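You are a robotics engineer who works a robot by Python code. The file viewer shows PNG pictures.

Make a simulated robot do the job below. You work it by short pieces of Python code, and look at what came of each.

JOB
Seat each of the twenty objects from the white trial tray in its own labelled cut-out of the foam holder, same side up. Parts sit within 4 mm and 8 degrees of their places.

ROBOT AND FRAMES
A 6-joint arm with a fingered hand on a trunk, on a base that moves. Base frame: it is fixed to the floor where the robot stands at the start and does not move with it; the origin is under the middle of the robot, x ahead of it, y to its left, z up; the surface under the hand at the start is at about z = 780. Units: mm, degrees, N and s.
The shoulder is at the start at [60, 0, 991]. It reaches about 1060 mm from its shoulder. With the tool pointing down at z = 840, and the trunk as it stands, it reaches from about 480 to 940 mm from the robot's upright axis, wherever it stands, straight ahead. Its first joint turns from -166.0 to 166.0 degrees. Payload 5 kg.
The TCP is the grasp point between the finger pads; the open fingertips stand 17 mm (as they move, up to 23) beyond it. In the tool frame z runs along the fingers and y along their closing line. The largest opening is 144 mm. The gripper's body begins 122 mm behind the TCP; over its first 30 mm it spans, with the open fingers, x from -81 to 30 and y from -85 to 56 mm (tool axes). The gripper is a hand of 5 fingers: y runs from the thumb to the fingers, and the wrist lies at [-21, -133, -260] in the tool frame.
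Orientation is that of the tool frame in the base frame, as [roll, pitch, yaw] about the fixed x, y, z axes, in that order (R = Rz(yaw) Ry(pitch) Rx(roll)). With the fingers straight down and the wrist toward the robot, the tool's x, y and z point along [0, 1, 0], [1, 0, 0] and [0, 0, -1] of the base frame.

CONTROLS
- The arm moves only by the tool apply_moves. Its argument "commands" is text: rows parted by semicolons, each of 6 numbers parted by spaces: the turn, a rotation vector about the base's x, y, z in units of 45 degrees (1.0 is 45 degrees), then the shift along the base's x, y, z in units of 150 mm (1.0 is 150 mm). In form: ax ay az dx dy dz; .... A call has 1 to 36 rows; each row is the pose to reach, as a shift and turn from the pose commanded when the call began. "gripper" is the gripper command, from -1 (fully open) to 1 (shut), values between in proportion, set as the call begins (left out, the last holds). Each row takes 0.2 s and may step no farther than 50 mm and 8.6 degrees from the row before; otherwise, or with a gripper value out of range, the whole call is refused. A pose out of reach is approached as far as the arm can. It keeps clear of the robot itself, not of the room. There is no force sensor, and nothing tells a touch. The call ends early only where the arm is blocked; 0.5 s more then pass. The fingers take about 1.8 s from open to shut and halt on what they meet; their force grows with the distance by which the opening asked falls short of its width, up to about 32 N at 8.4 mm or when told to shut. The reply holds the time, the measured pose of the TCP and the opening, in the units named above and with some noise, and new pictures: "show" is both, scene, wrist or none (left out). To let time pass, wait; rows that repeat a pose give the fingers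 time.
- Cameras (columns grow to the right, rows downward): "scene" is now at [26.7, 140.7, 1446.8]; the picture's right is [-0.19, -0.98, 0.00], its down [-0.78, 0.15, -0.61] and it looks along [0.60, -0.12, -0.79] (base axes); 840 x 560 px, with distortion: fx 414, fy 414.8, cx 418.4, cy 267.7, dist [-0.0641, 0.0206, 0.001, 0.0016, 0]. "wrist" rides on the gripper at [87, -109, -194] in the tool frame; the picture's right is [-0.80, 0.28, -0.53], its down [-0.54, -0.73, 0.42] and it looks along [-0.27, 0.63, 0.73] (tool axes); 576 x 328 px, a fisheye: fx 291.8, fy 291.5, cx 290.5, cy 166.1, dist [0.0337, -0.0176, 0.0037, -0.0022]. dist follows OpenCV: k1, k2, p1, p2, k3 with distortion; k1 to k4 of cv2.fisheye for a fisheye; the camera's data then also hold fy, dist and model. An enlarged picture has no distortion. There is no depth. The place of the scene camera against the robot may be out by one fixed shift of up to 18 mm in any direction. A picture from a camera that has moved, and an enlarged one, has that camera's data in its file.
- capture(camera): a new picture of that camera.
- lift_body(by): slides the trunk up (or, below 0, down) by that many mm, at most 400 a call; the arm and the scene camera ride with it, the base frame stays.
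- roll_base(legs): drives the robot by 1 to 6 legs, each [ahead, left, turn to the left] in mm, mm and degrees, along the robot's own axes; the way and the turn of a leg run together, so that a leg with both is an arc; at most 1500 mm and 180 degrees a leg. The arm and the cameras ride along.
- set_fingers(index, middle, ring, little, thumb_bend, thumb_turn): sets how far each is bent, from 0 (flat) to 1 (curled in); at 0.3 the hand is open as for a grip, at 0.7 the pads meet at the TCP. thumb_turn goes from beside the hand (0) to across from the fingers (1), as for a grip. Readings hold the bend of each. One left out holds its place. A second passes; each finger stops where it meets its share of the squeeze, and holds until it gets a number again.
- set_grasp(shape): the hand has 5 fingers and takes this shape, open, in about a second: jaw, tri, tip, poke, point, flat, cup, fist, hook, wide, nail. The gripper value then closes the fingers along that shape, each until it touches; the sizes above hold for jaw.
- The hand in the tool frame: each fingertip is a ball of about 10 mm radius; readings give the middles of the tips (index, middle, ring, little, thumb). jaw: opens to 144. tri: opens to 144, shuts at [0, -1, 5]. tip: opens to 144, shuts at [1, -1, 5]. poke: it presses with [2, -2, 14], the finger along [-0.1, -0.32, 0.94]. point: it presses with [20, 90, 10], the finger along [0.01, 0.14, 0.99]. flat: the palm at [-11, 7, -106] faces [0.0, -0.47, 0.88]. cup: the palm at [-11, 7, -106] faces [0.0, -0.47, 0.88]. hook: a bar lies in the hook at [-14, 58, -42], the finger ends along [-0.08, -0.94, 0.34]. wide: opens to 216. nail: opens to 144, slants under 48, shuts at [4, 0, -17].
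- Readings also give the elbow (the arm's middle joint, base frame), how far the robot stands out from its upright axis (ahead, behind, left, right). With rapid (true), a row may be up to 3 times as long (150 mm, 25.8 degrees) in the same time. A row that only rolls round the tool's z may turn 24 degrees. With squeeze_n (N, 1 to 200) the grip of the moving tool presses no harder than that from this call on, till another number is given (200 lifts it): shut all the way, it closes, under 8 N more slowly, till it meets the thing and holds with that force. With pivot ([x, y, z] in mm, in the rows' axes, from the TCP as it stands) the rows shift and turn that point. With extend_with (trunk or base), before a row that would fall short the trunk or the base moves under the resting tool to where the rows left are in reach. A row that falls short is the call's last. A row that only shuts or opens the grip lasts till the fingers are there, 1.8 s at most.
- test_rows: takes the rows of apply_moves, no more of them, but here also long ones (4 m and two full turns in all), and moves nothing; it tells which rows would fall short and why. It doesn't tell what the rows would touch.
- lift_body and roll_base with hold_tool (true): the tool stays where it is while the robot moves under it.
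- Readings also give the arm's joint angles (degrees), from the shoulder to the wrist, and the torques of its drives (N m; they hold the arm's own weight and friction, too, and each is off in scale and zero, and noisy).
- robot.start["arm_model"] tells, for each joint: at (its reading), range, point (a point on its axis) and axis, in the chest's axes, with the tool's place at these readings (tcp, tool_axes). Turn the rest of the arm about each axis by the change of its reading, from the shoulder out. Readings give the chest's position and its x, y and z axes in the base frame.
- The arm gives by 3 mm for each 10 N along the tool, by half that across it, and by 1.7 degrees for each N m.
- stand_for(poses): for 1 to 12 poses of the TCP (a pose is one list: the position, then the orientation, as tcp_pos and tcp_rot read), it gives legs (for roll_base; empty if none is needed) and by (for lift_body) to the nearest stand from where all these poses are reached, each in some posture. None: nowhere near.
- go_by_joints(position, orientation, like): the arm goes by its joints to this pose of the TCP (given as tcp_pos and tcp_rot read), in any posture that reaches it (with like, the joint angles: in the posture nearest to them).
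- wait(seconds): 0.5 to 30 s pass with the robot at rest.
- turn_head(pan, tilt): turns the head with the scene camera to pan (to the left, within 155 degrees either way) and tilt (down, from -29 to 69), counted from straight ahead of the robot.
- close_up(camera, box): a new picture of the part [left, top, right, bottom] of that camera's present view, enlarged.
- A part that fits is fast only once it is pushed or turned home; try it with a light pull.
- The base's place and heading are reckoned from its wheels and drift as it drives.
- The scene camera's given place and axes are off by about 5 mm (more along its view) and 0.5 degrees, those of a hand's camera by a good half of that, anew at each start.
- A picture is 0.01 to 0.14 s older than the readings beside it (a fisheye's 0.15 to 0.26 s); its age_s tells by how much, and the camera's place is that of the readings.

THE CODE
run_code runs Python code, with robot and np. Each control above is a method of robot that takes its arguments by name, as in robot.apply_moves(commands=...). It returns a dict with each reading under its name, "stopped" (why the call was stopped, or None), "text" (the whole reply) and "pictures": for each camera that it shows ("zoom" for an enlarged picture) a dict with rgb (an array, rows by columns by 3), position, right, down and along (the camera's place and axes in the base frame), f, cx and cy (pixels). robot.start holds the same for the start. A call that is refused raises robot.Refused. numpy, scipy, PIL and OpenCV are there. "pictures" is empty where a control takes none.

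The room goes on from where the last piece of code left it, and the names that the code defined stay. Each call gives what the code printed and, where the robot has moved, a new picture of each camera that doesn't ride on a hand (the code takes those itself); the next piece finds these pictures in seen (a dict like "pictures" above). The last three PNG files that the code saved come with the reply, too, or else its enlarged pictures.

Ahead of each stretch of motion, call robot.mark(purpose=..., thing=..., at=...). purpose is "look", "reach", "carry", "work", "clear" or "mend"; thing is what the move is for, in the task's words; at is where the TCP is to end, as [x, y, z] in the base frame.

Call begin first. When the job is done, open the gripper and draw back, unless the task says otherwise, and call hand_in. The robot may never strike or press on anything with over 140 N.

Request:
begin()

```text
The code runs in /workdir/runs/start0.
time: 0.0
tcp_pos: [456.6, 284.2, 1086.7]
tcp_rot: [-180.0, 0.0, 89.9]
width: 143.9
shape: jaw
bend: [0.3, 0.3, 0.3, 0.3, 0.3, 0.97]
fingertips: [[8.9, 80.7, 5.3], [-15.3, 81.6, 5.9], [-38.4, 83.0, -0.6], [-61.5, 79.3, -26.3], [-0.2, -83.3, 3.6]]
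joint angles: [-44.8, -12.8, 0.0, 107.8, -48.8, 70.9, 34.4]
joint torques: [-0.05, -14.69, 1.34, -17.07, -1.74, -1.6, 0.09]
elbow: [31.4, -28.5, 1343.9]
trunk travel left (down, up): [-400.0, 190.0]
robot x, y, heading: [0.7, 1.8, -0.0]
stands out: [565.0, 319.0, 390.0, 319.0]
chest position: [0.5, 0.8, 991.0]
chest axes: [[1.0, 0.0, -0.0003], [0.0, 1.0, -0.001], [0.0003, 0.001, 1.0]]
head pan, tilt: [-10.8, 52.4]
at 0 s; pictures: scene
```

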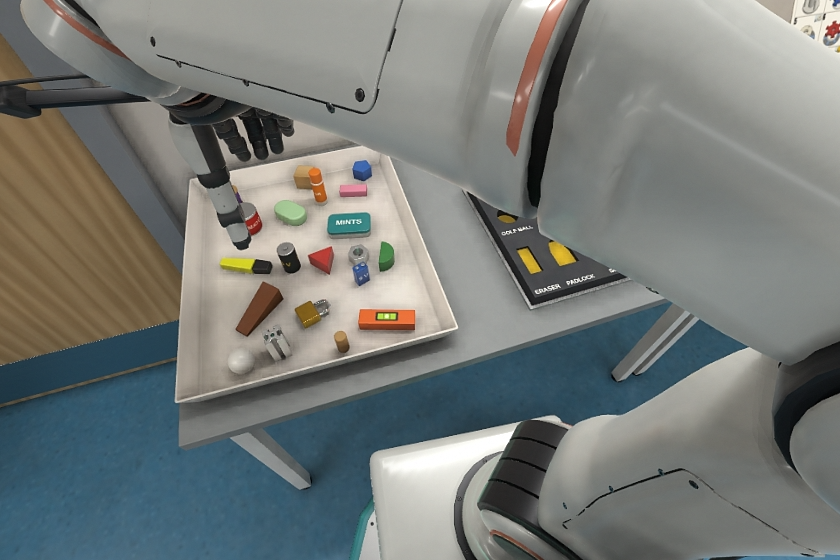

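```python
import json, os
print(os.getcwd())
for k,v in robot.start.items():
    if k not in('pictures','text'): print(k, v)
for k,v in robot.start['pictures'].items():
    print(k,{a:(b if a!='rgb' else b.shape) for a,b in v.items()})
from PIL import Image
r=robot.capture(camera='wrist')
print(r['text'])
p=r['pictures']['wrist']
print({a:(b if a!='rgb' else b.shape) for a,b in p.items()})
Image.fromarray(p['rgb']).resize((1152,656),Image.LANCZOS).save('w0.png')
r=robot.close_up(camera='scene',box=[160,130,480,410])
p=r['pictures']['zoom']
print(r['text'])
print({a:(b if a!='rgb' else b.shape) for a,b in p.items()})
Image.fromarray(p['rgb']).save('z0.png')
print([m for m in dir(robot) if not m.startswith('_')])
```

```text
/workdir/runs/start0
stopped None
time 0.0
tcp_pos [456.6, 284.2, 1086.7]
tcp_rot [-180.0, 0.0, 89.9]
width 143.9
shape jaw
bend [0.3, 0.3, 0.3, 0.3, 0.3, 0.97]
fingertips [[8.9, 80.7, 5.3], [-15.3, 81.6, 5.9], [-38.4, 83.0, -0.6], [-61.5, 79.3, -26.3], [-0.2, -83.3, 3.6]]
joint angles [-44.8, -12.8, 0.0, 107.8, -48.8, 70.9, 34.4]
joint torques [-0.05, -14.69, 1.34, -17.07, -1.74, -1.6, 0.09]
elbow [31.4, -28.5, 1343.9]
trunk travel left (down, up) [-400.0, 190.0]
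robot x, y, heading [0.7, 1.8, -0.0]
stands out [565.0, 319.0, 390.0, 319.0]
chest position [0.5, 0.8, 991.0]
chest axes [[1.0, 0.0, -0.0003], [0.0, 1.0, -0.001], [0.0003, 0.001, 1.0]]
head pan, tilt [-10.8, 52.4]
arm_model {'at': [-44.84, -12.75, 0.0, 107.85, -48.83, 70.87, 34.39], 'range': [[-164.0, 164.0], [-84.0, 118.0], [0.0, 0.0], [2.0, 147.0], [-164.0, 164.0], [-164.0, 164.0], [-172.0, 172.0]], 'point': [[59.8, -0.8, -171.4], [59.7, -0.9, 0.3], [43.1, -17.6, 103.7], [31.3, -29.4, 353.9], [126.5, 65.2, 381.3], [323.5, 261.2, 356.8], [365.7, 261.2, 300.9]], 'axis': [[0.0003, 0.001, -1.0], [-0.7051, 0.7091, 0.0005], [0.0, 0.0, 0.0], [-0.7051, 0.7091, 0.0005], [0.7063, 0.7024, -0.0879], [-0.0896, 0.7153, -0.693], [0.6019, 0.0009, -0.7986]], 'slides': [False, False, False, False, False, False, False], 'tcp': [456.9, 282.8, 96.6], 'tool_axes': [[-0.0001, 1.0, 0.0011], [1.0, 0.0001, 0.0001], [0.0001, 0.0011, -1.0]]}
scene {'position': array([  26.7,  140.7, 1446.8]), 'right': array([-0.188 , -0.9822,  0.001 ]), 'down': array([-0.7785,  0.1484, -0.6099]), 'along': array([ 0.5988, -0.1154, -0.7925]), 'f': 414.0, 'cx': 418.4, 'cy': 267.7, 'fy': 414.8, 'dist': array([-0.0641,  0.0206,  0.001 ,  0.0016,  0.    ]), 'model': 'radial', 'age_s': 0.044, 'rgb': (560, 840, 3)}
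wrist {'position': array([ 347.5,  372.9, 1280.3]), 'right': array([ 0.2855, -0.7953,  0.5347]), 'down': array([-0.7264, -0.5436, -0.4205]), 'along': array([ 0.6251, -0.2684, -0.7329]), 'f': 291.8, 'cx': 290.5, 'cy': 166.1, 'fy': 291.5, 'dist': array([ 0.0337, -0.0176,  0.0037, -0.0022]), 'model': 'fisheye', 'age_s': 0.194, 'rgb': (328, 576, 3)}
taken
{'position': array([ 347.5,  372.9, 1280.3]), 'right': array([ 0.2855, -0.7953,  0.5347]), 'down': array([-0.7264, -0.5436, -0.4205]), 'along': array([ 0.6251, -0.2684, -0.7329]), 'f': 291.8, 'cx': 290.5, 'cy': 166.1, 'fy': 291.5, 'dist': array([ 0.0337, -0.0176,  0.0037, -0.0022]), 'model': 'fisheye', 'age_s': 0.194, 'rgb': (328, 576, 3)}
1.96 times; it has an f, cx and cy of its own
{'position': array([  26.7,  140.7, 1446.8]), 'right': array([-0.188 , -0.9822,  0.001 ]), 'down': array([-0.7785,  0.1484, -0.6099]), 'along': array([ 0.5988, -0.1154, -0.7925]), 'f': 810.7, 'cx': 620.6, 'cy': 278.0, 'age_s': 0.044, 'rgb': (564, 840, 3)}
['Refused', 'start']
at 0 s; pictures: w0.png, z0.png
```

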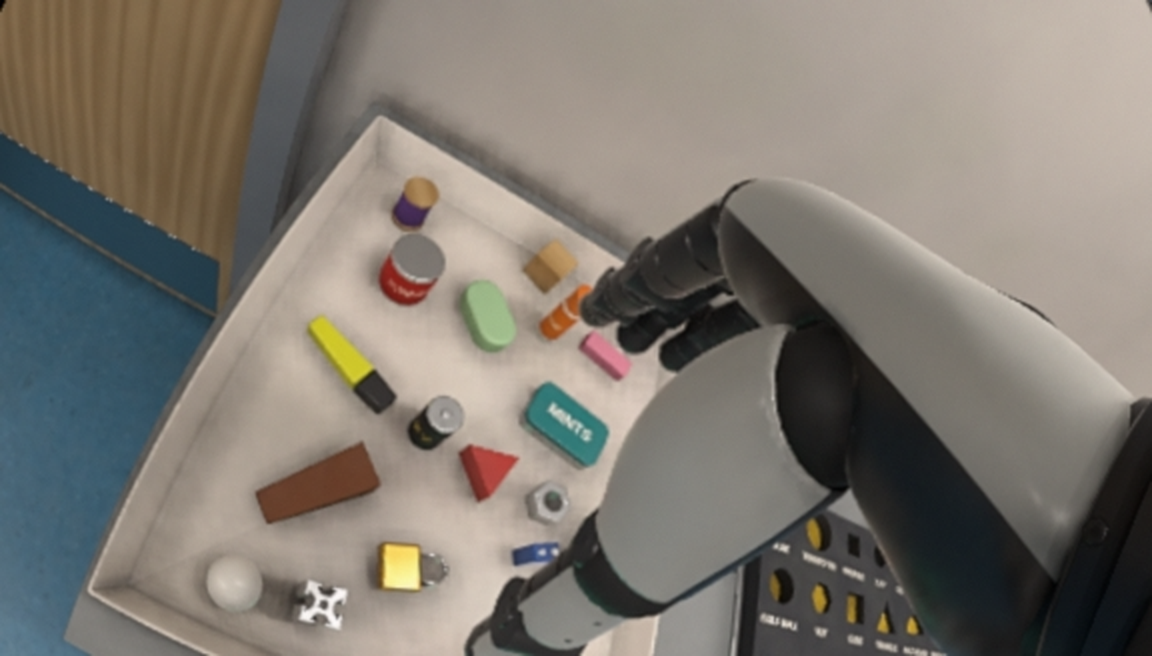

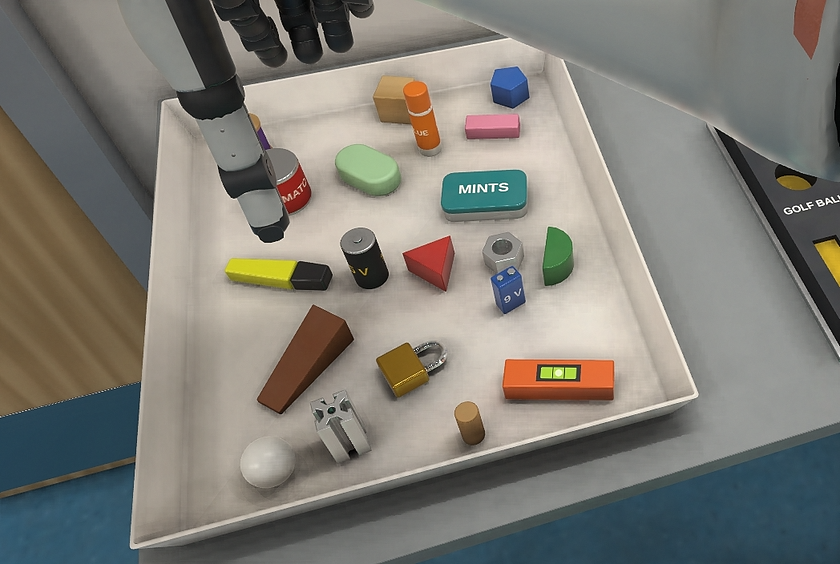

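```python
lib = r'''
import numpy as np, cv2, pickle, time
from PIL import Image, ImageDraw
from scipy.spatial.transform import Rotation as Rot
def camR(p): return np.array([p['right'],p['down'],p['along']],float)
def ray(p,uv):
    uv=np.atleast_2d(np.array(uv,float))
    K=np.array([[p['f'],0,p['cx']],[0,p.get('fy',p['f']),p['cy']],[0,0,1.]])
    m=p.get('model')
    if m=='radial': n=cv2.undistortPointsIter(uv.reshape(-1,1,2),K,np.array(p['dist'],float),None,None,(3,50,1e-9)).reshape(-1,2) if hasattr(cv2,'undistortPointsIter') else cv2.undistortPoints(uv.reshape(-1,1,2),K,np.array(p['dist'],float)).reshape(-1,2)
    elif m=='fisheye': n=cv2.fisheye.undistortPoints(uv.reshape(-1,1,2),K,np.array(p['dist'],float)).reshape(-1,2)
    else: n=(uv-[K[0,2],K[1,2]])/[K[0,0],K[1,1]]
    d=np.c_[n,np.ones(len(n))]@camR(p)
    return d/np.linalg.norm(d,axis=1)[:,None]
def onz(p,uv,z):
    d=ray(p,uv); o=np.array(p['position'],float)
    t=(np.asarray(z)-o[2])/d[:,2]
    return o+d*t[:,None]
def proj(p,P):
    P=np.atleast_2d(np.array(P,float))
    c=(P-p['position'])@camR(p).T
    m=p.get('model'); fx=p['f']; fy=p.get('fy',fx)
    if m=='fisheye':
        r=np.hypot(c[:,0],c[:,1]); th=np.arctan2(r,c[:,2]); k=p['dist']
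        td=th*(1+k[0]*th**2+k[1]*th**4+k[2]*th**6+k[3]*th**8)
        s=td/np.maximum(r,1e-9); x=c[:,0]*s; y=c[:,1]*s
    else:
        x=c[:,0]/c[:,2]; y=c[:,1]/c[:,2]
        if m=='radial':
            k1,k2,p1,p2,k3=p['dist']; r2=x*x+y*y; g=1+k1*r2+k2*r2**2+k3*r2**3
            x,y=x*g+2*p1*x*y+p2*(r2+2*x*x), y*g+p1*(r2+2*y*y)+2*p2*x*y
    return np.c_[x*fx+p['cx'],y*fy+p['cy']]
def tri(obs):
    A=np.zeros((3,3));b=np.zeros(3);L=[]
    for p,uv in obs:
        d=ray(p,uv)[0];M=np.eye(3)-np.outer(d,d);A+=M;b+=M@p['position'];L.append((M,np.array(p['position'])))
    X=np.linalg.solve(A,b)
    return X,[float(np.linalg.norm(M@(X-o))) for M,o in L]
def ortho(p,x0,x1,y0,y1,z,s=2.0,grid=0):
    # picture: up = +x, left = +y
    xs=x1-(np.arange(int((x1-x0)*s)))/s; ys=y1-(np.arange(int((y1-y0)*s)))/s
    X,Y=np.meshgrid(xs,ys,indexing='ij')
    uv=proj(p,np.c_[X.ravel(),Y.ravel(),np.full(X.size,z)]).astype(np.float32)
    im=cv2.remap(np.ascontiguousarray(p['rgb']),uv[:,0].reshape(X.shape),uv[:,1].reshape(X.shape),cv2.INTER_CUBIC)
    if grid:
        for x in np.arange(np.ceil(x0/grid)*grid,x1,grid):
            r=int(round((x1-x)*s)); cv2.line(im,(0,r),(8,r),(0,255,255),1); cv2.putText(im,'%d'%x,(10,r+4),0,0.4,(0,255,255),1,cv2.LINE_AA)
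            for y in np.arange(np.ceil(y0/grid)*grid,y1,grid):
                c=int(round((y1-y)*s)); cv2.drawMarker(im,(c,r),(0,255,255),cv2.MARKER_CROSS,5,1)
        for y in np.arange(np.ceil(y0/grid)*grid,y1,grid):
            c=int(round((y1-y)*s)); cv2.putText(im,'%d'%y,(c-12,12),0,0.4,(0,255,255),1,cv2.LINE_AA)
    return im
def save(im,name,scale=1):
    if isinstance(im,dict): im=im['rgb']
    I=Image.fromarray(np.ascontiguousarray(im))
    if scale!=1: I=I.resize((int(I.width*scale),int(I.height*scale)),Image.LANCZOS)
    I.save(name)
def Rof(rpy): return Rot.from_euler('xyz',rpy,degrees=True).as_matrix()
def rpyof(R): return Rot.from_matrix(R).as_euler('xyz',degrees=True)
'''
open('lib.py','w').write(lib)
exec(lib)
np.set_printoptions(precision=1,suppress=True,linewidth=160)
S0=robot.start['pictures']['scene']; W0=robot.start['pictures']['wrist']
def zoom(box,cam='scene'):
    return robot.close_up(camera=cam,box=[int(round(b)) for b in box])['pictures']['zoom']
print(onz(S0,[[176,401],[458,327],[190,180],[385,143]],815))
print(onz(S0,[[180,447],[670,300],[530,308],[465,192]],780))
Z0={}
for n,b in dict(a=[210,150,350,243],b=[290,150,430,243],c=[210,220,350,313],d=[290,220,430,313],e=[210,290,350,383],f=[290,280,430,373]).items():
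    Z0[n]=zoom(b)
save(np.vstack([np.hstack([Z0['a']['rgb'],Z0['b']['rgb']])]),'z1.png')
save(np.vstack([np.hstack([Z0['c']['rgb'],Z0['d']['rgb']])]),'z2.png')
save(np.vstack([np.hstack([Z0['e']['rgb'],Z0['f']['rgb']])]),'z3.png')
```

```text
[[316.1 474.5 815. ]
 [363.8   5.5 815. ]
 [862.1 530.4 815. ]
 [910.   57.1 815. ]]
[[ 254.7  475.6  780. ]
 [ 360.7 -424.4  780. ]
 [ 396.3 -146.4  780. ]
 [ 732.1 -107.5  780. ]]
at 0 s; pictures: z1.png, z2.png, z3.png
```

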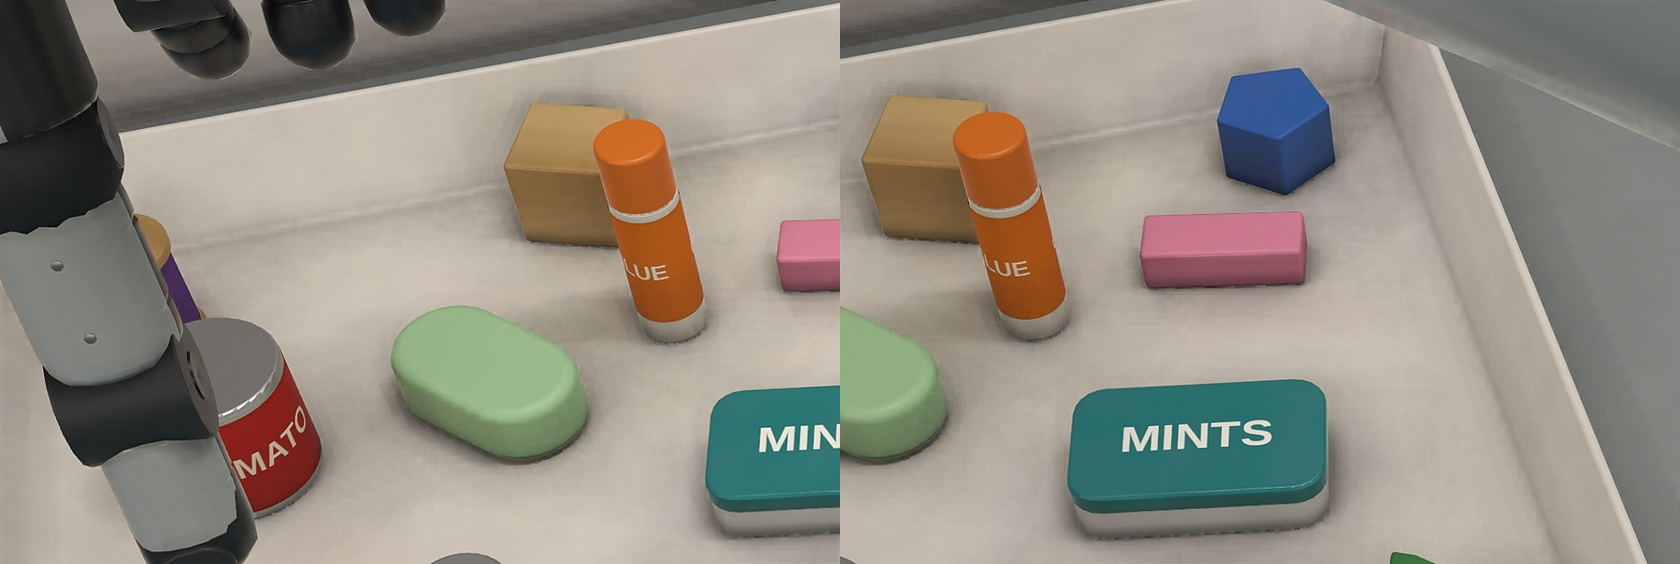

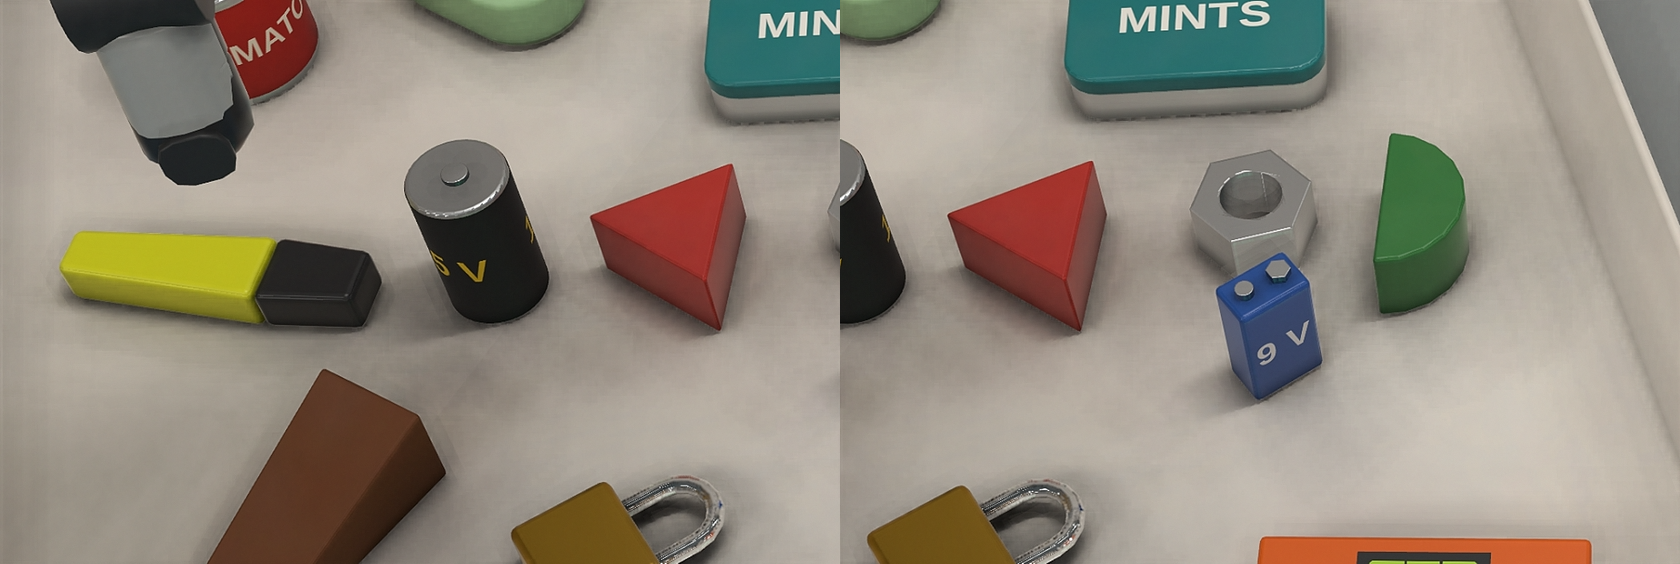

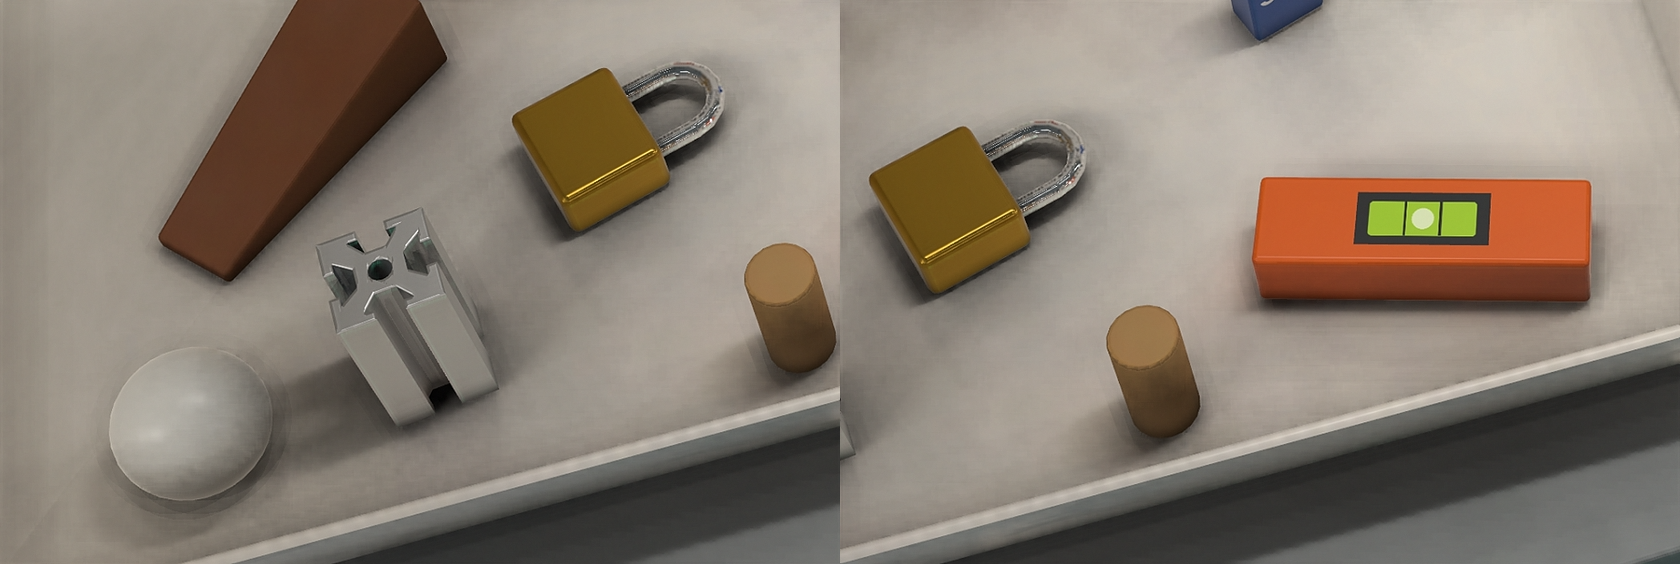

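```python
ZW0={}
for n,b in dict(a=[150,50,340,200],b=[100,180,300,328],c=[360,240,500,328]).items():
    ZW0[n]=zoom(b,'wrist'); print({a:(b if a!='rgb' else b.shape) for a,b in ZW0[n].items()})
save(ZW0['a'],'z1.png',1.5);save(ZW0['b'],'z2.png',1.5);save(ZW0['c'],'z3.png',1.5)
```

```text
{'position': array([ 347.5,  372.9, 1280.3]), 'right': array([ 0.3, -0.8,  0.5]), 'down': array([-0.7, -0.5, -0.4]), 'along': array([ 0.6, -0.3, -0.7]), 'f': 790.9, 'cx': 433.4, 'cy': 417.5, 'age_s': 0.194, 'rgb': (576, 576, 3)}
{'position': array([ 347.5,  372.9, 1280.3]), 'right': array([ 0.3, -0.8,  0.5]), 'down': array([-0.7, -0.5, -0.4]), 'along': array([ 0.6, -0.3, -0.7]), 'f': 645.6, 'cx': 552.5, 'cy': 37.3, 'age_s': 0.194, 'rgb': (576, 576, 3)}
{'position': array([ 347.5,  372.9, 1280.3]), 'right': array([ 0.3, -0.8,  0.5]), 'down': array([-0.7, -0.5, -0.4]), 'along': array([ 0.6, -0.3, -0.7]), 'f': 783.7, 'cx': -193.8, 'cy': -112.9, 'age_s': 0.194, 'rgb': (576, 576, 3)}
at 0 s; pictures: z1.png, z2.png, z3.png
```

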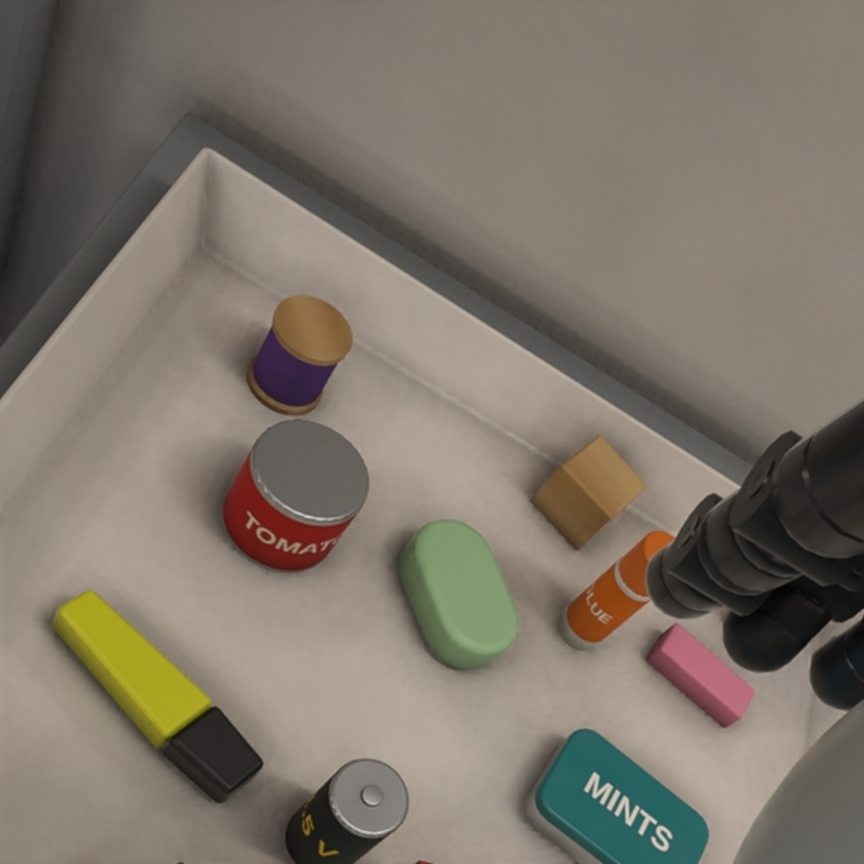

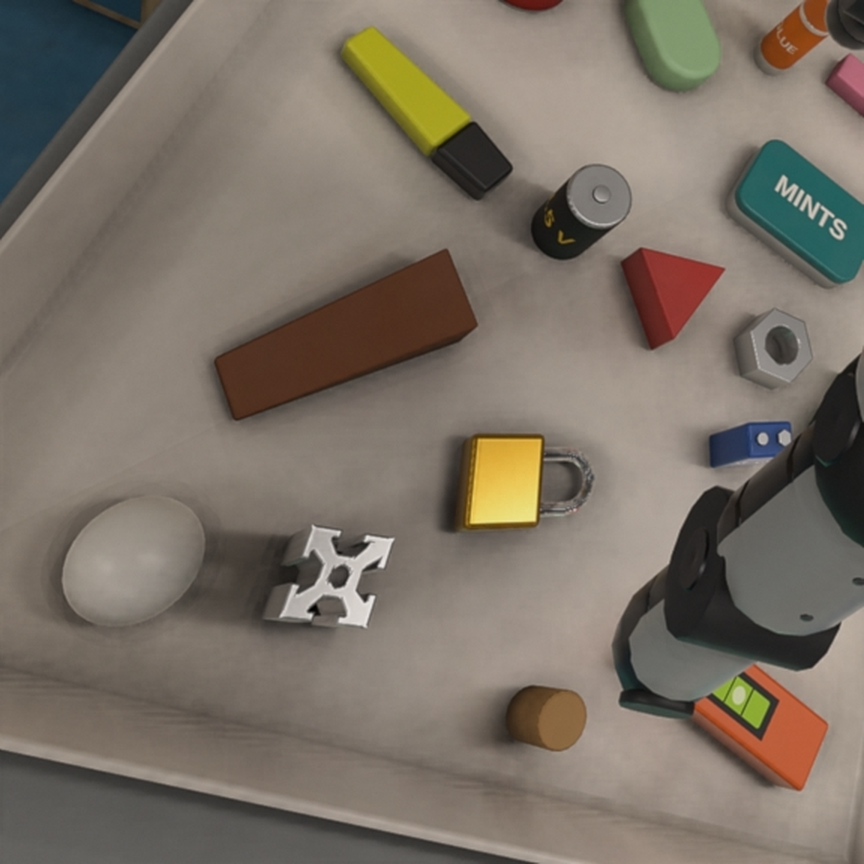

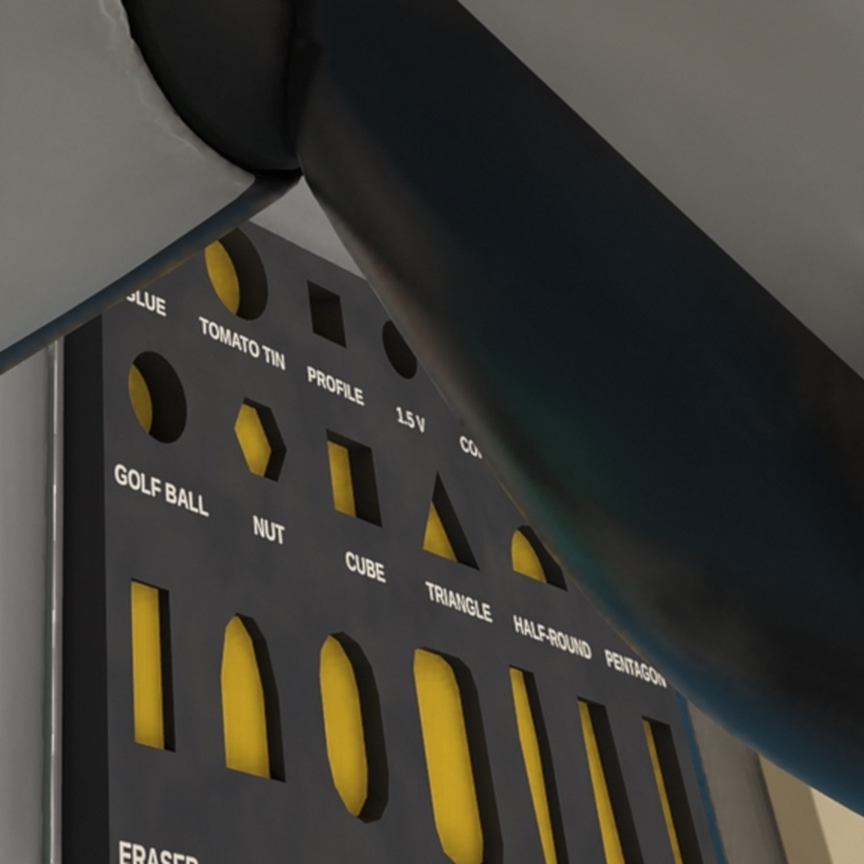

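```python
Z0['h']=zoom([460,180,650,315]); save(Z0['h'],'z1.png',1.5)
lib2=r'''
from scipy.optimize import least_squares
AM=robot.start['arm_model']
_q0=np.array(AM['at']);_P=np.array(AM['point']);_A=np.array(AM['axis']);_rng=np.array(AM['range'])
_T0=np.array(AM['tcp']);_R0=np.array(AM['tool_axes']).T
_R0=Rot.from_matrix(_R0).as_matrix()
CH=np.array([0.5,0.8,991.0])
def fk(q,chest=None):
    chest=CH if chest is None else chest
    R=np.eye(3);t=np.zeros(3);pts=[]
    for i in range(7):
        pts.append(R@_P[i]+t+chest)
        if i==2: continue
        Ri=Rot.from_rotvec(_A[i]/np.linalg.norm(_A[i])*np.radians(q[i]-_q0[i])).as_matrix()
        t=R@(_P[i]-Ri@_P[i])+t; R=R@Ri
    return R@_T0+t+chest,R@_R0,np.array(pts)
IDX=[0,1,3,4,5,6]
def ik(pos,R,q0,chest=None):
    def f(x):
        q=np.zeros(7);q[IDX]=x;p,Rr,_=fk(q,chest)
        return np.r_[p-pos,300*Rot.from_matrix(Rr@R.T).as_rotvec()]
    x0=np.clip(np.array(q0,float)[IDX],_rng[IDX,0]+1e-3,_rng[IDX,1]-1e-3)
    s=least_squares(f,x0,bounds=(_rng[IDX,0],_rng[IDX,1]))
    q=np.zeros(7);q[IDX]=s.x
    return q,float(np.linalg.norm(s.fun))
def Rdown(yaw):
    # yaw = azimuth of the tool's y (thumb -> fingers) in the base frame
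    return Rof([180,0,90+yaw])
'''
open('lib2.py','w').write(lib2); exec(lib2)
print(fk(_q0))
pw=ZW0['c']
for n,uv in dict(eraser=[150,665],level=[675,800],pent=[640,665],tom=[238,272],v15=[400,347],half=[540,560]).items():
    print(n,onz(pw,np.array(uv)/1.5,815))
for pos,yaw in [([450,-300,1050],0),([480,-350,1050],20),([450,-400,1050],30),([500,-330,850],0),([500,-330,850],-90),([500,-330,850],60),([400,215,820],0),([400,215,820],90),([400,215,820],-60),([800,440,830],0),([800,440,830],90),([800,440,830],-60)]:
    q,e=ik(np.array(pos),Rdown(yaw),_q0); print(pos,yaw,q,round(e,1),fk(q)[2][[3,5]].ravel())
```

```text
(array([ 457.4,  283.6, 1087.6]), array([[-0.,  1.,  0.],
       [ 1.,  0.,  0.],
       [ 0.,  0., -1.]]), array([[  60.3,    0. ,  819.6],
       [  60.2,   -0.1,  991.3],
       [  43.6,  -16.8, 1094.7],
       [  31.8,  -28.6, 1344.9],
       [ 127. ,   66. , 1372.3],
       [ 324. ,  262. , 1347.8],
       [ 366.2,  262. , 1291.9]]))
eraser [[ 468.8 -160.4  815. ]]
level [[ 536.9 -622.5  815. ]]
pent [[ 604.3 -609.6  815. ]]
tom [[ 691.5 -221.1  815. ]]
v15 [[ 712.8 -378.5  815. ]]
half [[ 631.7 -509.2  815. ]]
[450, -300, 1050] 0 [ 51.4  -6.3   0.  106.8  14.2  69.2 -82.7] 0.0 [  60.4   -0.7 1347.2  316.7 -321.3 1310.3]
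[480, -350, 1050] 20 [  54.    10.3    0.    88.2   11.4   87.5 -107.9] 0.0 [ 120.1  -82.8 1332.2  362.1 -415.7 1310.3]
[450, -400, 1050] 30 [  59.5   18.7    0.    77.2    5.2  102.5 -125.1] 0.0 [ 136.4 -129.9 1313.8  345.3 -485.2 1310.3]
[500, -330, 850] 0 [ 48.9  12.7   0.  114.6  37.7  43.  -96. ] 0.0 [ 136.4  -87.7 1327.7  366.7 -351.4 1110.3]
[500, -330, 850] -90 [ 25.1  12.2   0.  115.3 -63.2  54.2  83.4] 0.0 [ 162.3  -48.4 1328.8  478.6 -196.6 1110.2]
[500, -330, 850] 60 [  49.3   32.1    0.    86.2    7.4   93.6 -149.9] 0.0 [ 204.3 -168.1 1270.1  451.9 -456.1 1110.3]
[400, 215, 820] 0 [-43.2 -11.4   0.  147.  -67.6  33.3  84.1] 0.2 [  37.1  -22.1 1345.7  266.8  193.8 1080.3]
[400, 215, 820] 90 [ -12.8    2.3    0.   132.9   36.1   56.9 -128.8] 0.0 [ 112.    11.3 1343.2  421.4   81.7 1080.3]
[400, 215, 820] -60 [-51.5   7.8   0.  126.2 -59.9  78.9 110.8] 0.0 [ 114.    67.2 1336.6  314.8  319.8 1080.2]
[800, 440, 830] 0 [-34.6  60.5   0.   40.8 -42.2  58.6  30.9] 0.0 [ 329.3  185.6 1131.8  666.6  418.7 1090.2]
[800, 440, 830] 90 [-22.   76.9   0.   11.8  10.1  86.2 -97.2] 41.9 [ 387.9  132.3 1033.4  767.3  285.5 1082.2]
[800, 440, 830] -60 [-39.8  77.    0.   11.8 -71.3 107.4  64.3] 64.1 [ 331.7  226.2 1033.   646.   488.4 1081.1]
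at 0 s; pictures: z1.png
```

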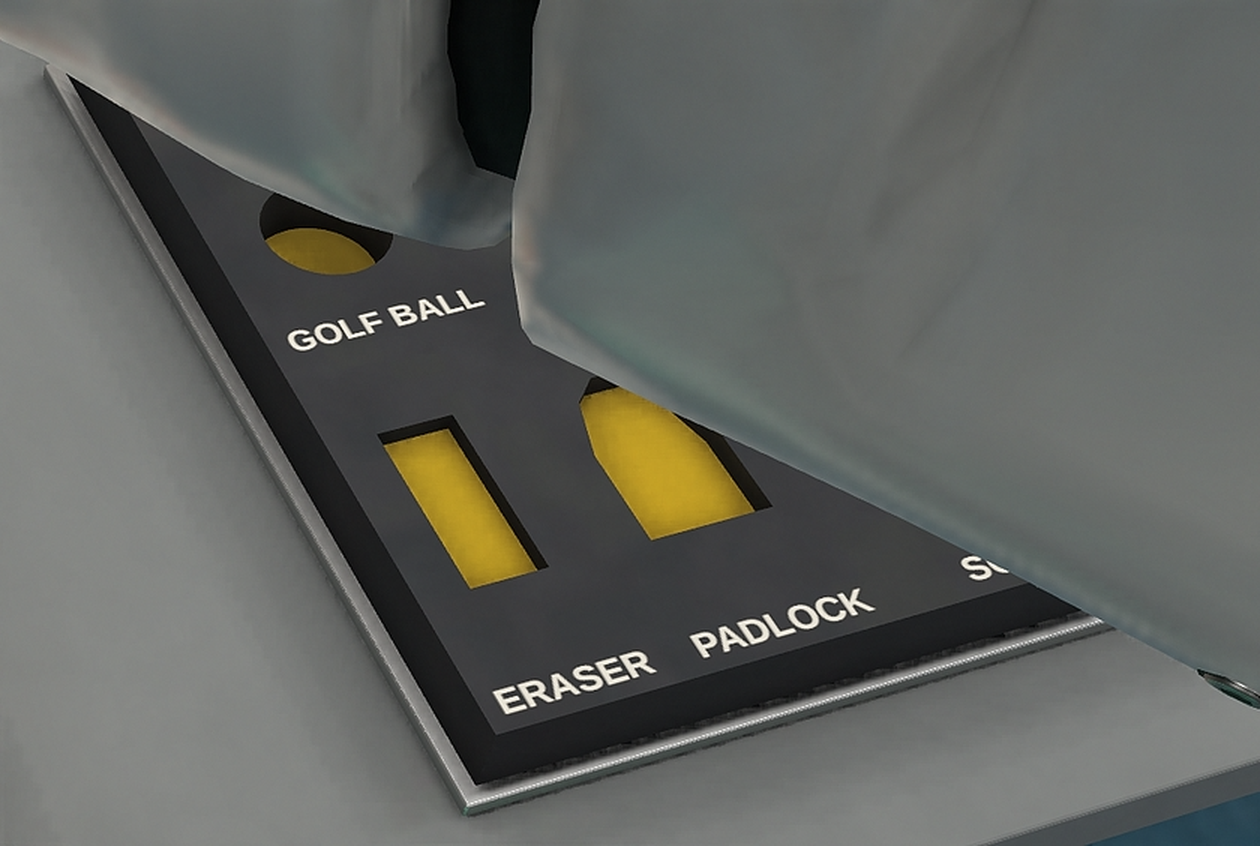

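```python
import time; print(os.cpu_count())
lib3=r'''
CAL={'scene':np.zeros(6),'wrist':np.zeros(6)}
def kind(p): return p['cam']
def cor(p,cal=None,extra=None):
    c=(CAL if cal is None else cal)[p['cam']].copy()
    if extra is not None: c=c+extra
    elif 'extra' in p: c=c+p['extra']
    R=Rot.from_matrix(camR(p).T).as_matrix()
    Rn=R@Rot.from_rotvec(np.radians(c[3:])).as_matrix()
    q=dict(p); q['position']=np.array(p['position'])+R@c[:3]
    q['right'],q['down'],q['along']=Rn.T
    return q
def zoom(box,cam='scene'):
    p=robot.close_up(camera=cam,box=[int(round(b)) for b in box])['pictures']['zoom']; p['cam']=cam; return p
def cap(cam):
    p=robot.capture(camera=cam)['pictures'][cam]; p['cam']=cam; return p
'''
open('lib3.py','w').write(lib3); exec(lib3)
S0['cam']='scene';W0['cam']='wrist'
for p in Z0.values(): p['cam']='scene'
for p in ZW0.values(): p['cam']='wrist'
k=1/1.5
def w(n,u,v): return (ZW0[n],((u+.5)*k-.5,(v+.5)*k-.5))
def s(n,u,v): return (Z0[n],(u,v)) if n!='h' else (Z0[n],((u+.5)*k-.5,(v+.5)*k-.5))
OB={'dbat':[s('c',455,175),w('b',601,195),w('a',371,795)],
'tri1':[s('c',591,216),w('b',640,248)],'tri2':[s('c',731,164),w('b',725,268)],'tri3':[s('c',706,281),w('b',672,339)],
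'wd1':[s('c',324,369),w('b',447,249)],'wd2':[s('c',419,415),w('b',478,324)],'wd3':[s('e',159,241),w('b',214,359)],'wd4':[s('e',231,280),w('b',235,419)],
'prof':[s('e',379,268),w('b',338,575)],'cork':[s('e',779,274),w('b',555,719)],'lev':[s('f',582,218),w('b',739,695)],
'nut':[s('d',410,194),w('b',782,346)],'cu1':[s('a',533,103),w('a',601,436)],'cu2':[s('a',505,165),w('a',561,467)],
'cu2b':[s('a',524,240),w('a',532,499)],'tri1b':[s('c',603,266),w('b',622,263)],'tri3b':[s('c',719,330),w('b',653,349)],
'er1':[s('b',303,216),w('a',677,624)],'er2':[s('b',464,211),w('a',755,690)],'er3':[s('b',467,252),w('a',738,718)],
'9v':[s('d',404,288),w('b',763,438)],
'hE1':[s('h',377,434),w('c',131,578)],'hE2':[s('h',454,415),w('c',167,589)],'hE3':[s('h',548,567),w('c',175,752)],'hE4':[s('h',471,588),w('c',135,744)],
'hP1':[s('h',652,540),w('c',226,768)],'hP2':[s('h',773,507),w('c',286,781)]}
def ba(OB,zprior={},ss=(10,.5),ws=(2.5,.3),show=True):
    names=list(OB); X0=np.array([tri([(cor(p),uv) for p,uv in OB[n]])[0] for n in names])
    def f(x):
        cal={'scene':x[:6],'wrist':x[6:12]}; X=x[12:].reshape(-1,3); r=[]; cache={}
        for i,n in enumerate(names):
            for p,uv in OB[n]:
                if id(p) not in cache: cache[id(p)]=cor(p,cal)
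                r+=list((proj(cache[id(p)],X[i])[0]-uv)/1.0)
            if n in zprior: r.append((X[i,2]-zprior[n][0])/zprior[n][1])
        r+=list(x[:3]/ss[0])+list(x[3:6]/ss[1])+list(x[6:9]/ws[0])+list(x[9:12]/ws[1])
        return np.array(r)
    s_=least_squares(f,np.r_[CAL['scene'],CAL['wrist'],X0.ravel()],loss='soft_l1',f_scale=1.5)
    x=s_.x
    print('rms',np.sqrt(np.mean(s_.fun**2)),'scene',np.round(x[:6],2).tolist(),'wrist',np.round(x[6:12],2).tolist())
    CAL['scene']=x[:6].copy();CAL['wrist']=x[6:12].copy()
    P={n:x[12+3*i:15+3*i] for i,n in enumerate(names)}
    if show:
        for n in names: print(n,P[n])
    return P
P=ba(OB,{'cu2b':(781,3),'tri1b':(781,3),'tri3b':(781,3)})
print(cor(S0)['position'])
```

```text
2
rms 0.4805460216154843 scene [-1.56, 5.7, -1.22, -0.36, 0.15, 0.06] wrist [0.24, -0.15, 0.18, 0.17, 0.04, -0.01]
dbat [567.9 296.8 838.4]
tri1 [568.2 259.4 807.9]
tri2 [582.8 211.4 807.6]
tri3 [533.9 223.  806.9]
wd1 [516.9 344.4 812.3]
wd2 [493.3 314.4 811.9]
wd3 [438.6 400.7 782.8]
wd4 [422.4 379.2 779.7]
prof [381.6 317.  840.8]
cork [368.3 209.3 823.2]
lev [402.7 125.5 805. ]
nut [562.7 160.6 802.4]
cu1 [844.1 273.2 815.3]
cu2 [806.7 284.7 815.7]
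cu2b [804.4 285.6 779.5]
tri1b [565.9 260.3 783.7]
tri3b [533.5 223.1 780.2]
er1 [774.9 181.8 797.4]
er2 [771.7 119.6 792.5]
er3 [752.5 121.2 788. ]
9v [503.8 165.7 827.6]
hE1 [ 504.6 -150.5  809.9]
hE2 [ 509.2 -178.8  807.7]
hE3 [ 443.2 -185.   810. ]
hE4 [ 439.1 -157.9  811. ]
hP1 [ 446.9 -220.8  810. ]
hP2 [ 453.  -264.5  809.1]
[  21.8  143.2 1444.3]
at 0 s; pictures: none, as the robot has not moved
```

```python
lib4=r'''
from scipy.ndimage import map_coordinates, gaussian_filter1d
def rrect(L,W,r,n=6):
    if r<=0: return np.array([[L/2,-W/2],[L/2,W/2],[-L/2,W/2],[-L/2,-W/2]])
    P=[]
    for k,(sx,sy) in enumerate([(1,-1),(1,1),(-1,1),(-1,-1)]):
        for a in np.linspace(-90+90*k,90*k,n): P.append([sx*(L/2-r)+r*np.cos(np.radians(a)),sy*(W/2-r)+r*np.sin(np.radians(a))])
    return np.array(P)
def ngon(n,R): a=np.arange(n)*2*np.pi/n; return R*np.c_[np.cos(a),np.sin(a)]
def outline(o):
    t=o['t']
    if t in('cyl','ball'): return ngon(36,o['D']/2)
    if t in('box','wedge'): return rrect(o['L'],o['W'],min(o.get('r',0),o['W']/2-1e-3))
    if t=='ngon': return ngon(o['n'],o['R'])
    if t=='half':
        a=np.linspace(-np.pi/2,np.pi/2,19); return np.c_[o['W']*np.cos(a)-o['W']/2,o['L']/2*np.sin(a)]
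    if t=='hl':
        L,W,W0,W1,s=o['L'],o['W'],o['W0'],o['W1'],o['s']
        return np.array([[L/2,-W1/2],[L/2,W1/2],[s,W/2],[-L/2,W0/2],[-L/2,-W0/2],[s,-W/2]])
    if t=='poly': return np.array(o['P'])*[o.get('sx',1),o.get('sy',1)]
def objR(o): return Rot.from_rotvec(np.radians([o.get('rx',0),o.get('ry',0),0])).as_matrix()@Rot.from_euler('z',o.get('yaw',0),degrees=True).as_matrix()
def verts(o):
    P=outline(o); H=np.full(len(P),float(o.get('H',0)))
    if o['t']=='wedge': H=np.where(P[:,0]>0,o['H'],o['H0'])
    R=objR(o); c=np.array([o['x'],o['y'],o['z']])
    return np.c_[P,H]@R.T+c, np.c_[P,0*H]@R.T+c
def edge_ids(o,C,step=2.0):
    # samples as (i,layer,j,layer,t)
    if o['t']=='ball': return np.array([[i,0,i,0,0] for i in range(60)],float)
    T,B=verts(o); n=len(T); up=objR(o)[:,2]; E=[]
    nx=np.cross(np.roll(B,-1,0)-B,up); nx/=np.linalg.norm(nx,axis=1)[:,None]+1e-9
    fr=np.einsum('ij,ij->i',nx,C-B)>0
    def add(i,a,j,b):
        V=(T,B); l=np.linalg.norm(V[a][i]-V[b][j])
        if l<0.3: return
        m=max(1,int(l/step)); ts=(np.arange(m)+.5)/m
        if l>12: ts=ts[(ts*l>2)&((1-ts)*l>2)]
        for t in ts: E.append([i,a,j,b,t])
    for i in range(n):
        j=(i+1)%n
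        if not(o.get('sil') and fr[i]): add(i,0,j,0)
        if o.get('hole'): continue
        if fr[i] and not o.get('nobot'): add(i,1,j,1)
        if (fr[i]!=fr[i-1] or (fr[i] and nx[i]@nx[i-1]<0.8 and not o.get('sil'))) and not o.get('noside'): add(i,0,i,1)
    return np.array(E,float)
def edge_pts(o,C,E):
    if o['t']=='ball':
        c=np.array([o['x'],o['y'],o['z']+o['D']/2]); r=o['D']/2; d=c-C; D=np.linalg.norm(d); d/=D
        u=np.cross(d,[0,0,1.]);u/=np.linalg.norm(u);v=np.cross(d,u); a=E[:,0]*2*np.pi/60
        X=c-d*r*r/D+r*np.sqrt(1-r*r/D/D)*(np.outer(np.cos(a),u)+np.outer(np.sin(a),v))
        return X,np.outer(-np.sin(a),u)+np.outer(np.cos(a),v)
    V=np.array(verts(o)); I=E[:,:4].astype(int); A=V[I[:,1],I[:,0]];B=V[I[:,3],I[:,2]]
    d=B-A; return A+d*E[:,4:5], d/np.linalg.norm(d,axis=1)[:,None]
def prep(p):
    if '_im' not in p: p['_im']=cv2.GaussianBlur(np.sqrt(p['rgb'].astype(np.float32)/255)*255,(0,0),0.9)
    return p['_im']
def search(p,q,o,rng_mm,thr=2.0):
    C=q['position']; E=edge_ids(o,C); X,T=edge_pts(o,C,E)
    uv=proj(q,X); t=proj(q,X+0.2*T)-uv; t/=np.linalg.norm(t,axis=1)[:,None]+1e-9; nrm=np.c_[-t[:,1],t[:,0]]
    sc=q['f']/np.linalg.norm(X.mean(0)-C); R=max(2.5,rng_mm*sc); ss=np.arange(-R-1,R+1.01,0.5)
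    im=prep(p); prof=0
    for dt in(-1.5,0,1.5):
        U=(uv[:,None]+nrm[:,None]*ss[None,:,None]+t[:,None]*dt).astype(np.float32)
        prof=prof+cv2.remap(im,U[...,0],U[...,1],cv2.INTER_LINEAR,borderMode=cv2.BORDER_REPLICATE)/3
    g=np.linalg.norm(prof[:,2:]-prof[:,:-2],axis=2); s2=ss[1:-1]
    gw=g*np.exp(-0.5*(s2/(0.8*R))**2); pk=np.zeros_like(g,bool); pk[:,1:-1]=(g[:,1:-1]>=g[:,2:])&(g[:,1:-1]>=g[:,:-2])
    k=np.clip(np.argmax(gw*pk,1),1,g.shape[1]-2); i=np.arange(len(k)); a,b,c=g[i,k-1],g[i,k],g[i,k+1]
    off=s2[k]+0.5*np.clip(0.5*(a-c)/np.minimum(a-2*b+c,-1e-6),-1,1)
    h,w=im.shape[:2]; ok=pk[i,k]&(b>thr)&(uv[:,0]>3)&(uv[:,1]>3)&(uv[:,0]<w-4)&(uv[:,1]<h-4)
    if 'mask' in p:
        ui=np.clip(uv.astype(int),0,[w-1,h-1]); ok&=~p['mask'][ui[:,1],ui[:,0]]
    return dict(E=E[ok],nrm=nrm[ok],tgt=(uv+nrm*off[:,None])[ok],w=np.sqrt(np.minimum(b[ok],15)/15),sc=sc,n=len(E))
def resid(q,o,m):
    if len(m['E'])==0: return np.zeros(0)
    X,_=edge_pts(o,q['position'],m['E']); return np.einsum('ij,ij->i',proj(q,X)-m['tgt'],m['nrm'])/m['sc']
def fit(o,pics,free,rngs=(4,3,2,1.5,1,1),prior=None):
    o=dict(o); Q=[cor(p) for p in pics]; x00=np.array([o.get(k,0) for k in free],float)
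    pw=np.array([1/(prior or {}).get(k,30) for k in free])
    for rg in rngs:
        M=[search(p,q,o,rg) for p,q in zip(pics,Q)]
        def f(x):
            oo=dict(o,**dict(zip(free,x)))
            return np.concatenate([resid(q,oo,m)*m['w'] for q,m in zip(Q,M)]+[(x-x00)*pw])
        s=least_squares(f,[o.get(k,0) for k in free],loss='cauchy',f_scale=max(0.3,rg/4),max_nfev=12,diff_step=None)
        o.update(zip(free,map(float,s.x)))
    o['q']=[(round(float(np.median(np.abs(r))),2) if len(r) else None,int((np.abs(r)<0.5).sum()),m['n']) for r,m in [(resid(q,o,m),m) for q,m in zip(Q,M)]]
    return o
def draw(p,objs,crop=None,size=None,cols=[(0,255,255),(255,0,255),(255,255,0)],pts=None):
    q=cor(p); im=p['rgb']; objs=[objs] if isinstance(objs,dict) else objs
    UV=[proj(q,edge_pts(o,q['position'],edge_ids(o,q['position'],2.0))[0]) for o in objs]
    x0=y0=0;k=1
    if crop is not None:
        A=np.vstack(UV); c=(A.max(0)+A.min(0))/2; r=(A.max(0)-A.min(0)).max()/2*crop; x0,y0=c-r; k=size/(2*r)
        im=cv2.warpAffine(im,np.array([[k,0,-x0*k],[0,k,-y0*k]]),(size,size),flags=cv2.INTER_CUBIC)
    im=np.ascontiguousarray(im).copy()
    for i,uv in enumerate(UV):
        for u in (uv-[x0,y0])*k: cv2.circle(im,(int(u[0]*16),int(u[1]*16)),12,cols[i%len(cols)],-1,cv2.LINE_AA,4)
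    if pts is not None:
        for u in (proj(q,pts)-[x0,y0])*k: cv2.drawMarker(im,(int(u[0]),int(u[1])),(255,0,0),cv2.MARKER_CROSS,9,1)
    return im
def zoom_at(cam,full,X,rad):
    q=cor(full); X=np.array(X,float); uv=proj(q,X)[0]; r=rad*q['f']/np.linalg.norm(X-q['position']); h,w=full['rgb'].shape[:2]
    if cam=='scene': rx,ry=max(70,r*1.5),max(47,r)
    else: rx=ry=max(r,40)
    if not(0<uv[0]<w and 0<uv[1]<h): return None
    b=[max(0,uv[0]-rx),max(0,uv[1]-ry),min(w,uv[0]+rx),min(h,uv[1]+ry)]
    return zoom(b,cam)
def tile(ims,n):
    h=max(i.shape[0] for i in ims);w=max(i.shape[1] for i in ims); out=np.zeros((h*((len(ims)+n-1)//n),w*n,3),np.uint8)
    for k,i in enumerate(ims): out[k//n*h:k//n*h+i.shape[0],k%n*w:k%n*w+i.shape[1]]=i
    return out
def fmt(o): return ' '.join('%s=%.1f'%(k,v) for k,v in o.items() if isinstance(v,(int,float)) and not isinstance(v,bool))+' '+str(o.get('q',''))
'''
open('lib4.py','w').write(lib4); exec(lib4)
def at(n,uv,z): 
    p,uv=(s if n in 'abcdefh' else w)(n[-1],*uv); return onz(cor(p),uv,z)[0]
def tw(a,b): return tri([(cor(a[0]),a[1]),(cor(b[0]),b[1])])[0]
print('ball',tw(s('e',191,424),w('b',134,561)))
print('soap',tw(s('a',488,367),w('a',462,585)))
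print('glue',at('a',(630,143),860),at('a',(673,322),781))
print('mints',tw(s('b',358,441),w('a',621,807)))
print('tom',at('wa',(310,472),833),at('wa',(284,523),781))
print('spool',at('wa',(312,329),825),at('wa',(284,383),781))
print('pent',[at('b',u,806) for u in [(392,75),(458,68),(489,108),(441,138),(378,120)]],at('b',(445,194),781))
print('half',[at('d',u,806) for u in [(551,133),(535,259),(622,200)]],at('d',(541,312),781))
print('hl',[at('c',u,798) for u in [(75,232),(60,265),(277,240),(258,290),(368,252),(356,297)]])
print('pad',[at('e',u,800) for u in [(513,119),(608,68),(663,152),(568,202)]],at('e',(578,232),781))
print('lev',[at('f',u,805) for u in [(421,177),(750,180),(750,264),(413,260)]])
print('9v',[at('d',u,826) for u in [(376,290),(445,253),(469,280),(400,318)]])
print('nut',[at('d',u,802) for u in [(351,207),(369,163),(430,150),(473,183),(455,228),(392,240)]])
print('prof',[at('e',u,841) for u in [(316,245),(424,208),(446,292),(338,333)]])
print('soap',[at('a',u,803) for u in [(400,335),(575,400),(515,330),(460,400)]])
print('mints',[at('b',u,803) for u in [(236,392),(484,378),(488,483),(228,498)]])
```

```text
ball [363.9 379.7 802.2]
soap [719.3 297.8 791.3]
glue [755.5 229.1 860. ] [742.9 228.4 781. ]
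mints [657.5 172.1 789.8]
tom [692.8 389.8 833. ] [697.8 387.6 781. ]
spool [773.8 428.9 825. ] [772.1 428.2 781. ]
pent [array([843.2, 139.3, 806. ]), array([842.6, 112.5, 806. ]), array([815.3, 103.1, 806. ]), array([800.6, 124.1, 806. ]), array([816.2, 147.6, 806. ])] [796.5 125.5 781. ]
half [array([577.6, 110.4, 806. ]), array([524.5, 123.1, 806. ]), array([543.8,  91.2, 806. ])] [521.4 123.3 781. ]
hl [array([602.8, 434.3, 798. ]), array([589. , 437.9, 798. ]), array([586.3, 366.5, 798. ]), array([565.5, 371.8, 798. ]), array([575.1, 336. , 798. ]), array([556.3, 339.4, 798. ])]
pad [array([451.2, 288.9, 800. ]), array([464.6, 259.2, 800. ]), array([430.4, 243.6, 800. ]), array([418.1, 272.8, 800. ])] [418.4 273.9 781. ]
lev [array([426. , 171.4, 805. ]), array([406.1,  73.6, 805. ]), array([377.6,  79. , 805. ]), array([397.8, 176.8, 805. ])]
9v [array([505.9, 174.5, 826. ]), array([516.5, 151.5, 826. ]), array([504.3, 145.3, 826. ]), array([493.5, 168.2, 826. ])]
nut [array([561.2, 180.6, 802. ]), array([579.4, 172.9, 802. ]), array([581.3, 151.9, 802. ]), array([563.9, 139.2, 802. ]), array([545.6, 147.4, 802. ]), array([544.5, 168.5, 802. ])]
prof [array([392.3, 334.6, 841. ]), array([398.6, 304.9, 841. ]), array([370.4, 298.6, 841. ]), array([363.2, 327.6, 841. ])]
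soap [array([731.3, 327.4, 803. ]), array([684.2, 263.3, 803. ]), array([725.8, 284.6, 803. ]), array([692.2, 305.1, 803. ])]
mints [array([677.9, 212.7, 803. ]), array([668. , 123.3, 803. ]), array([616.2, 128.2, 803. ]), array([626.3, 218.6, 803. ])]
at 0 s; pictures: none, as the robot has not moved
```

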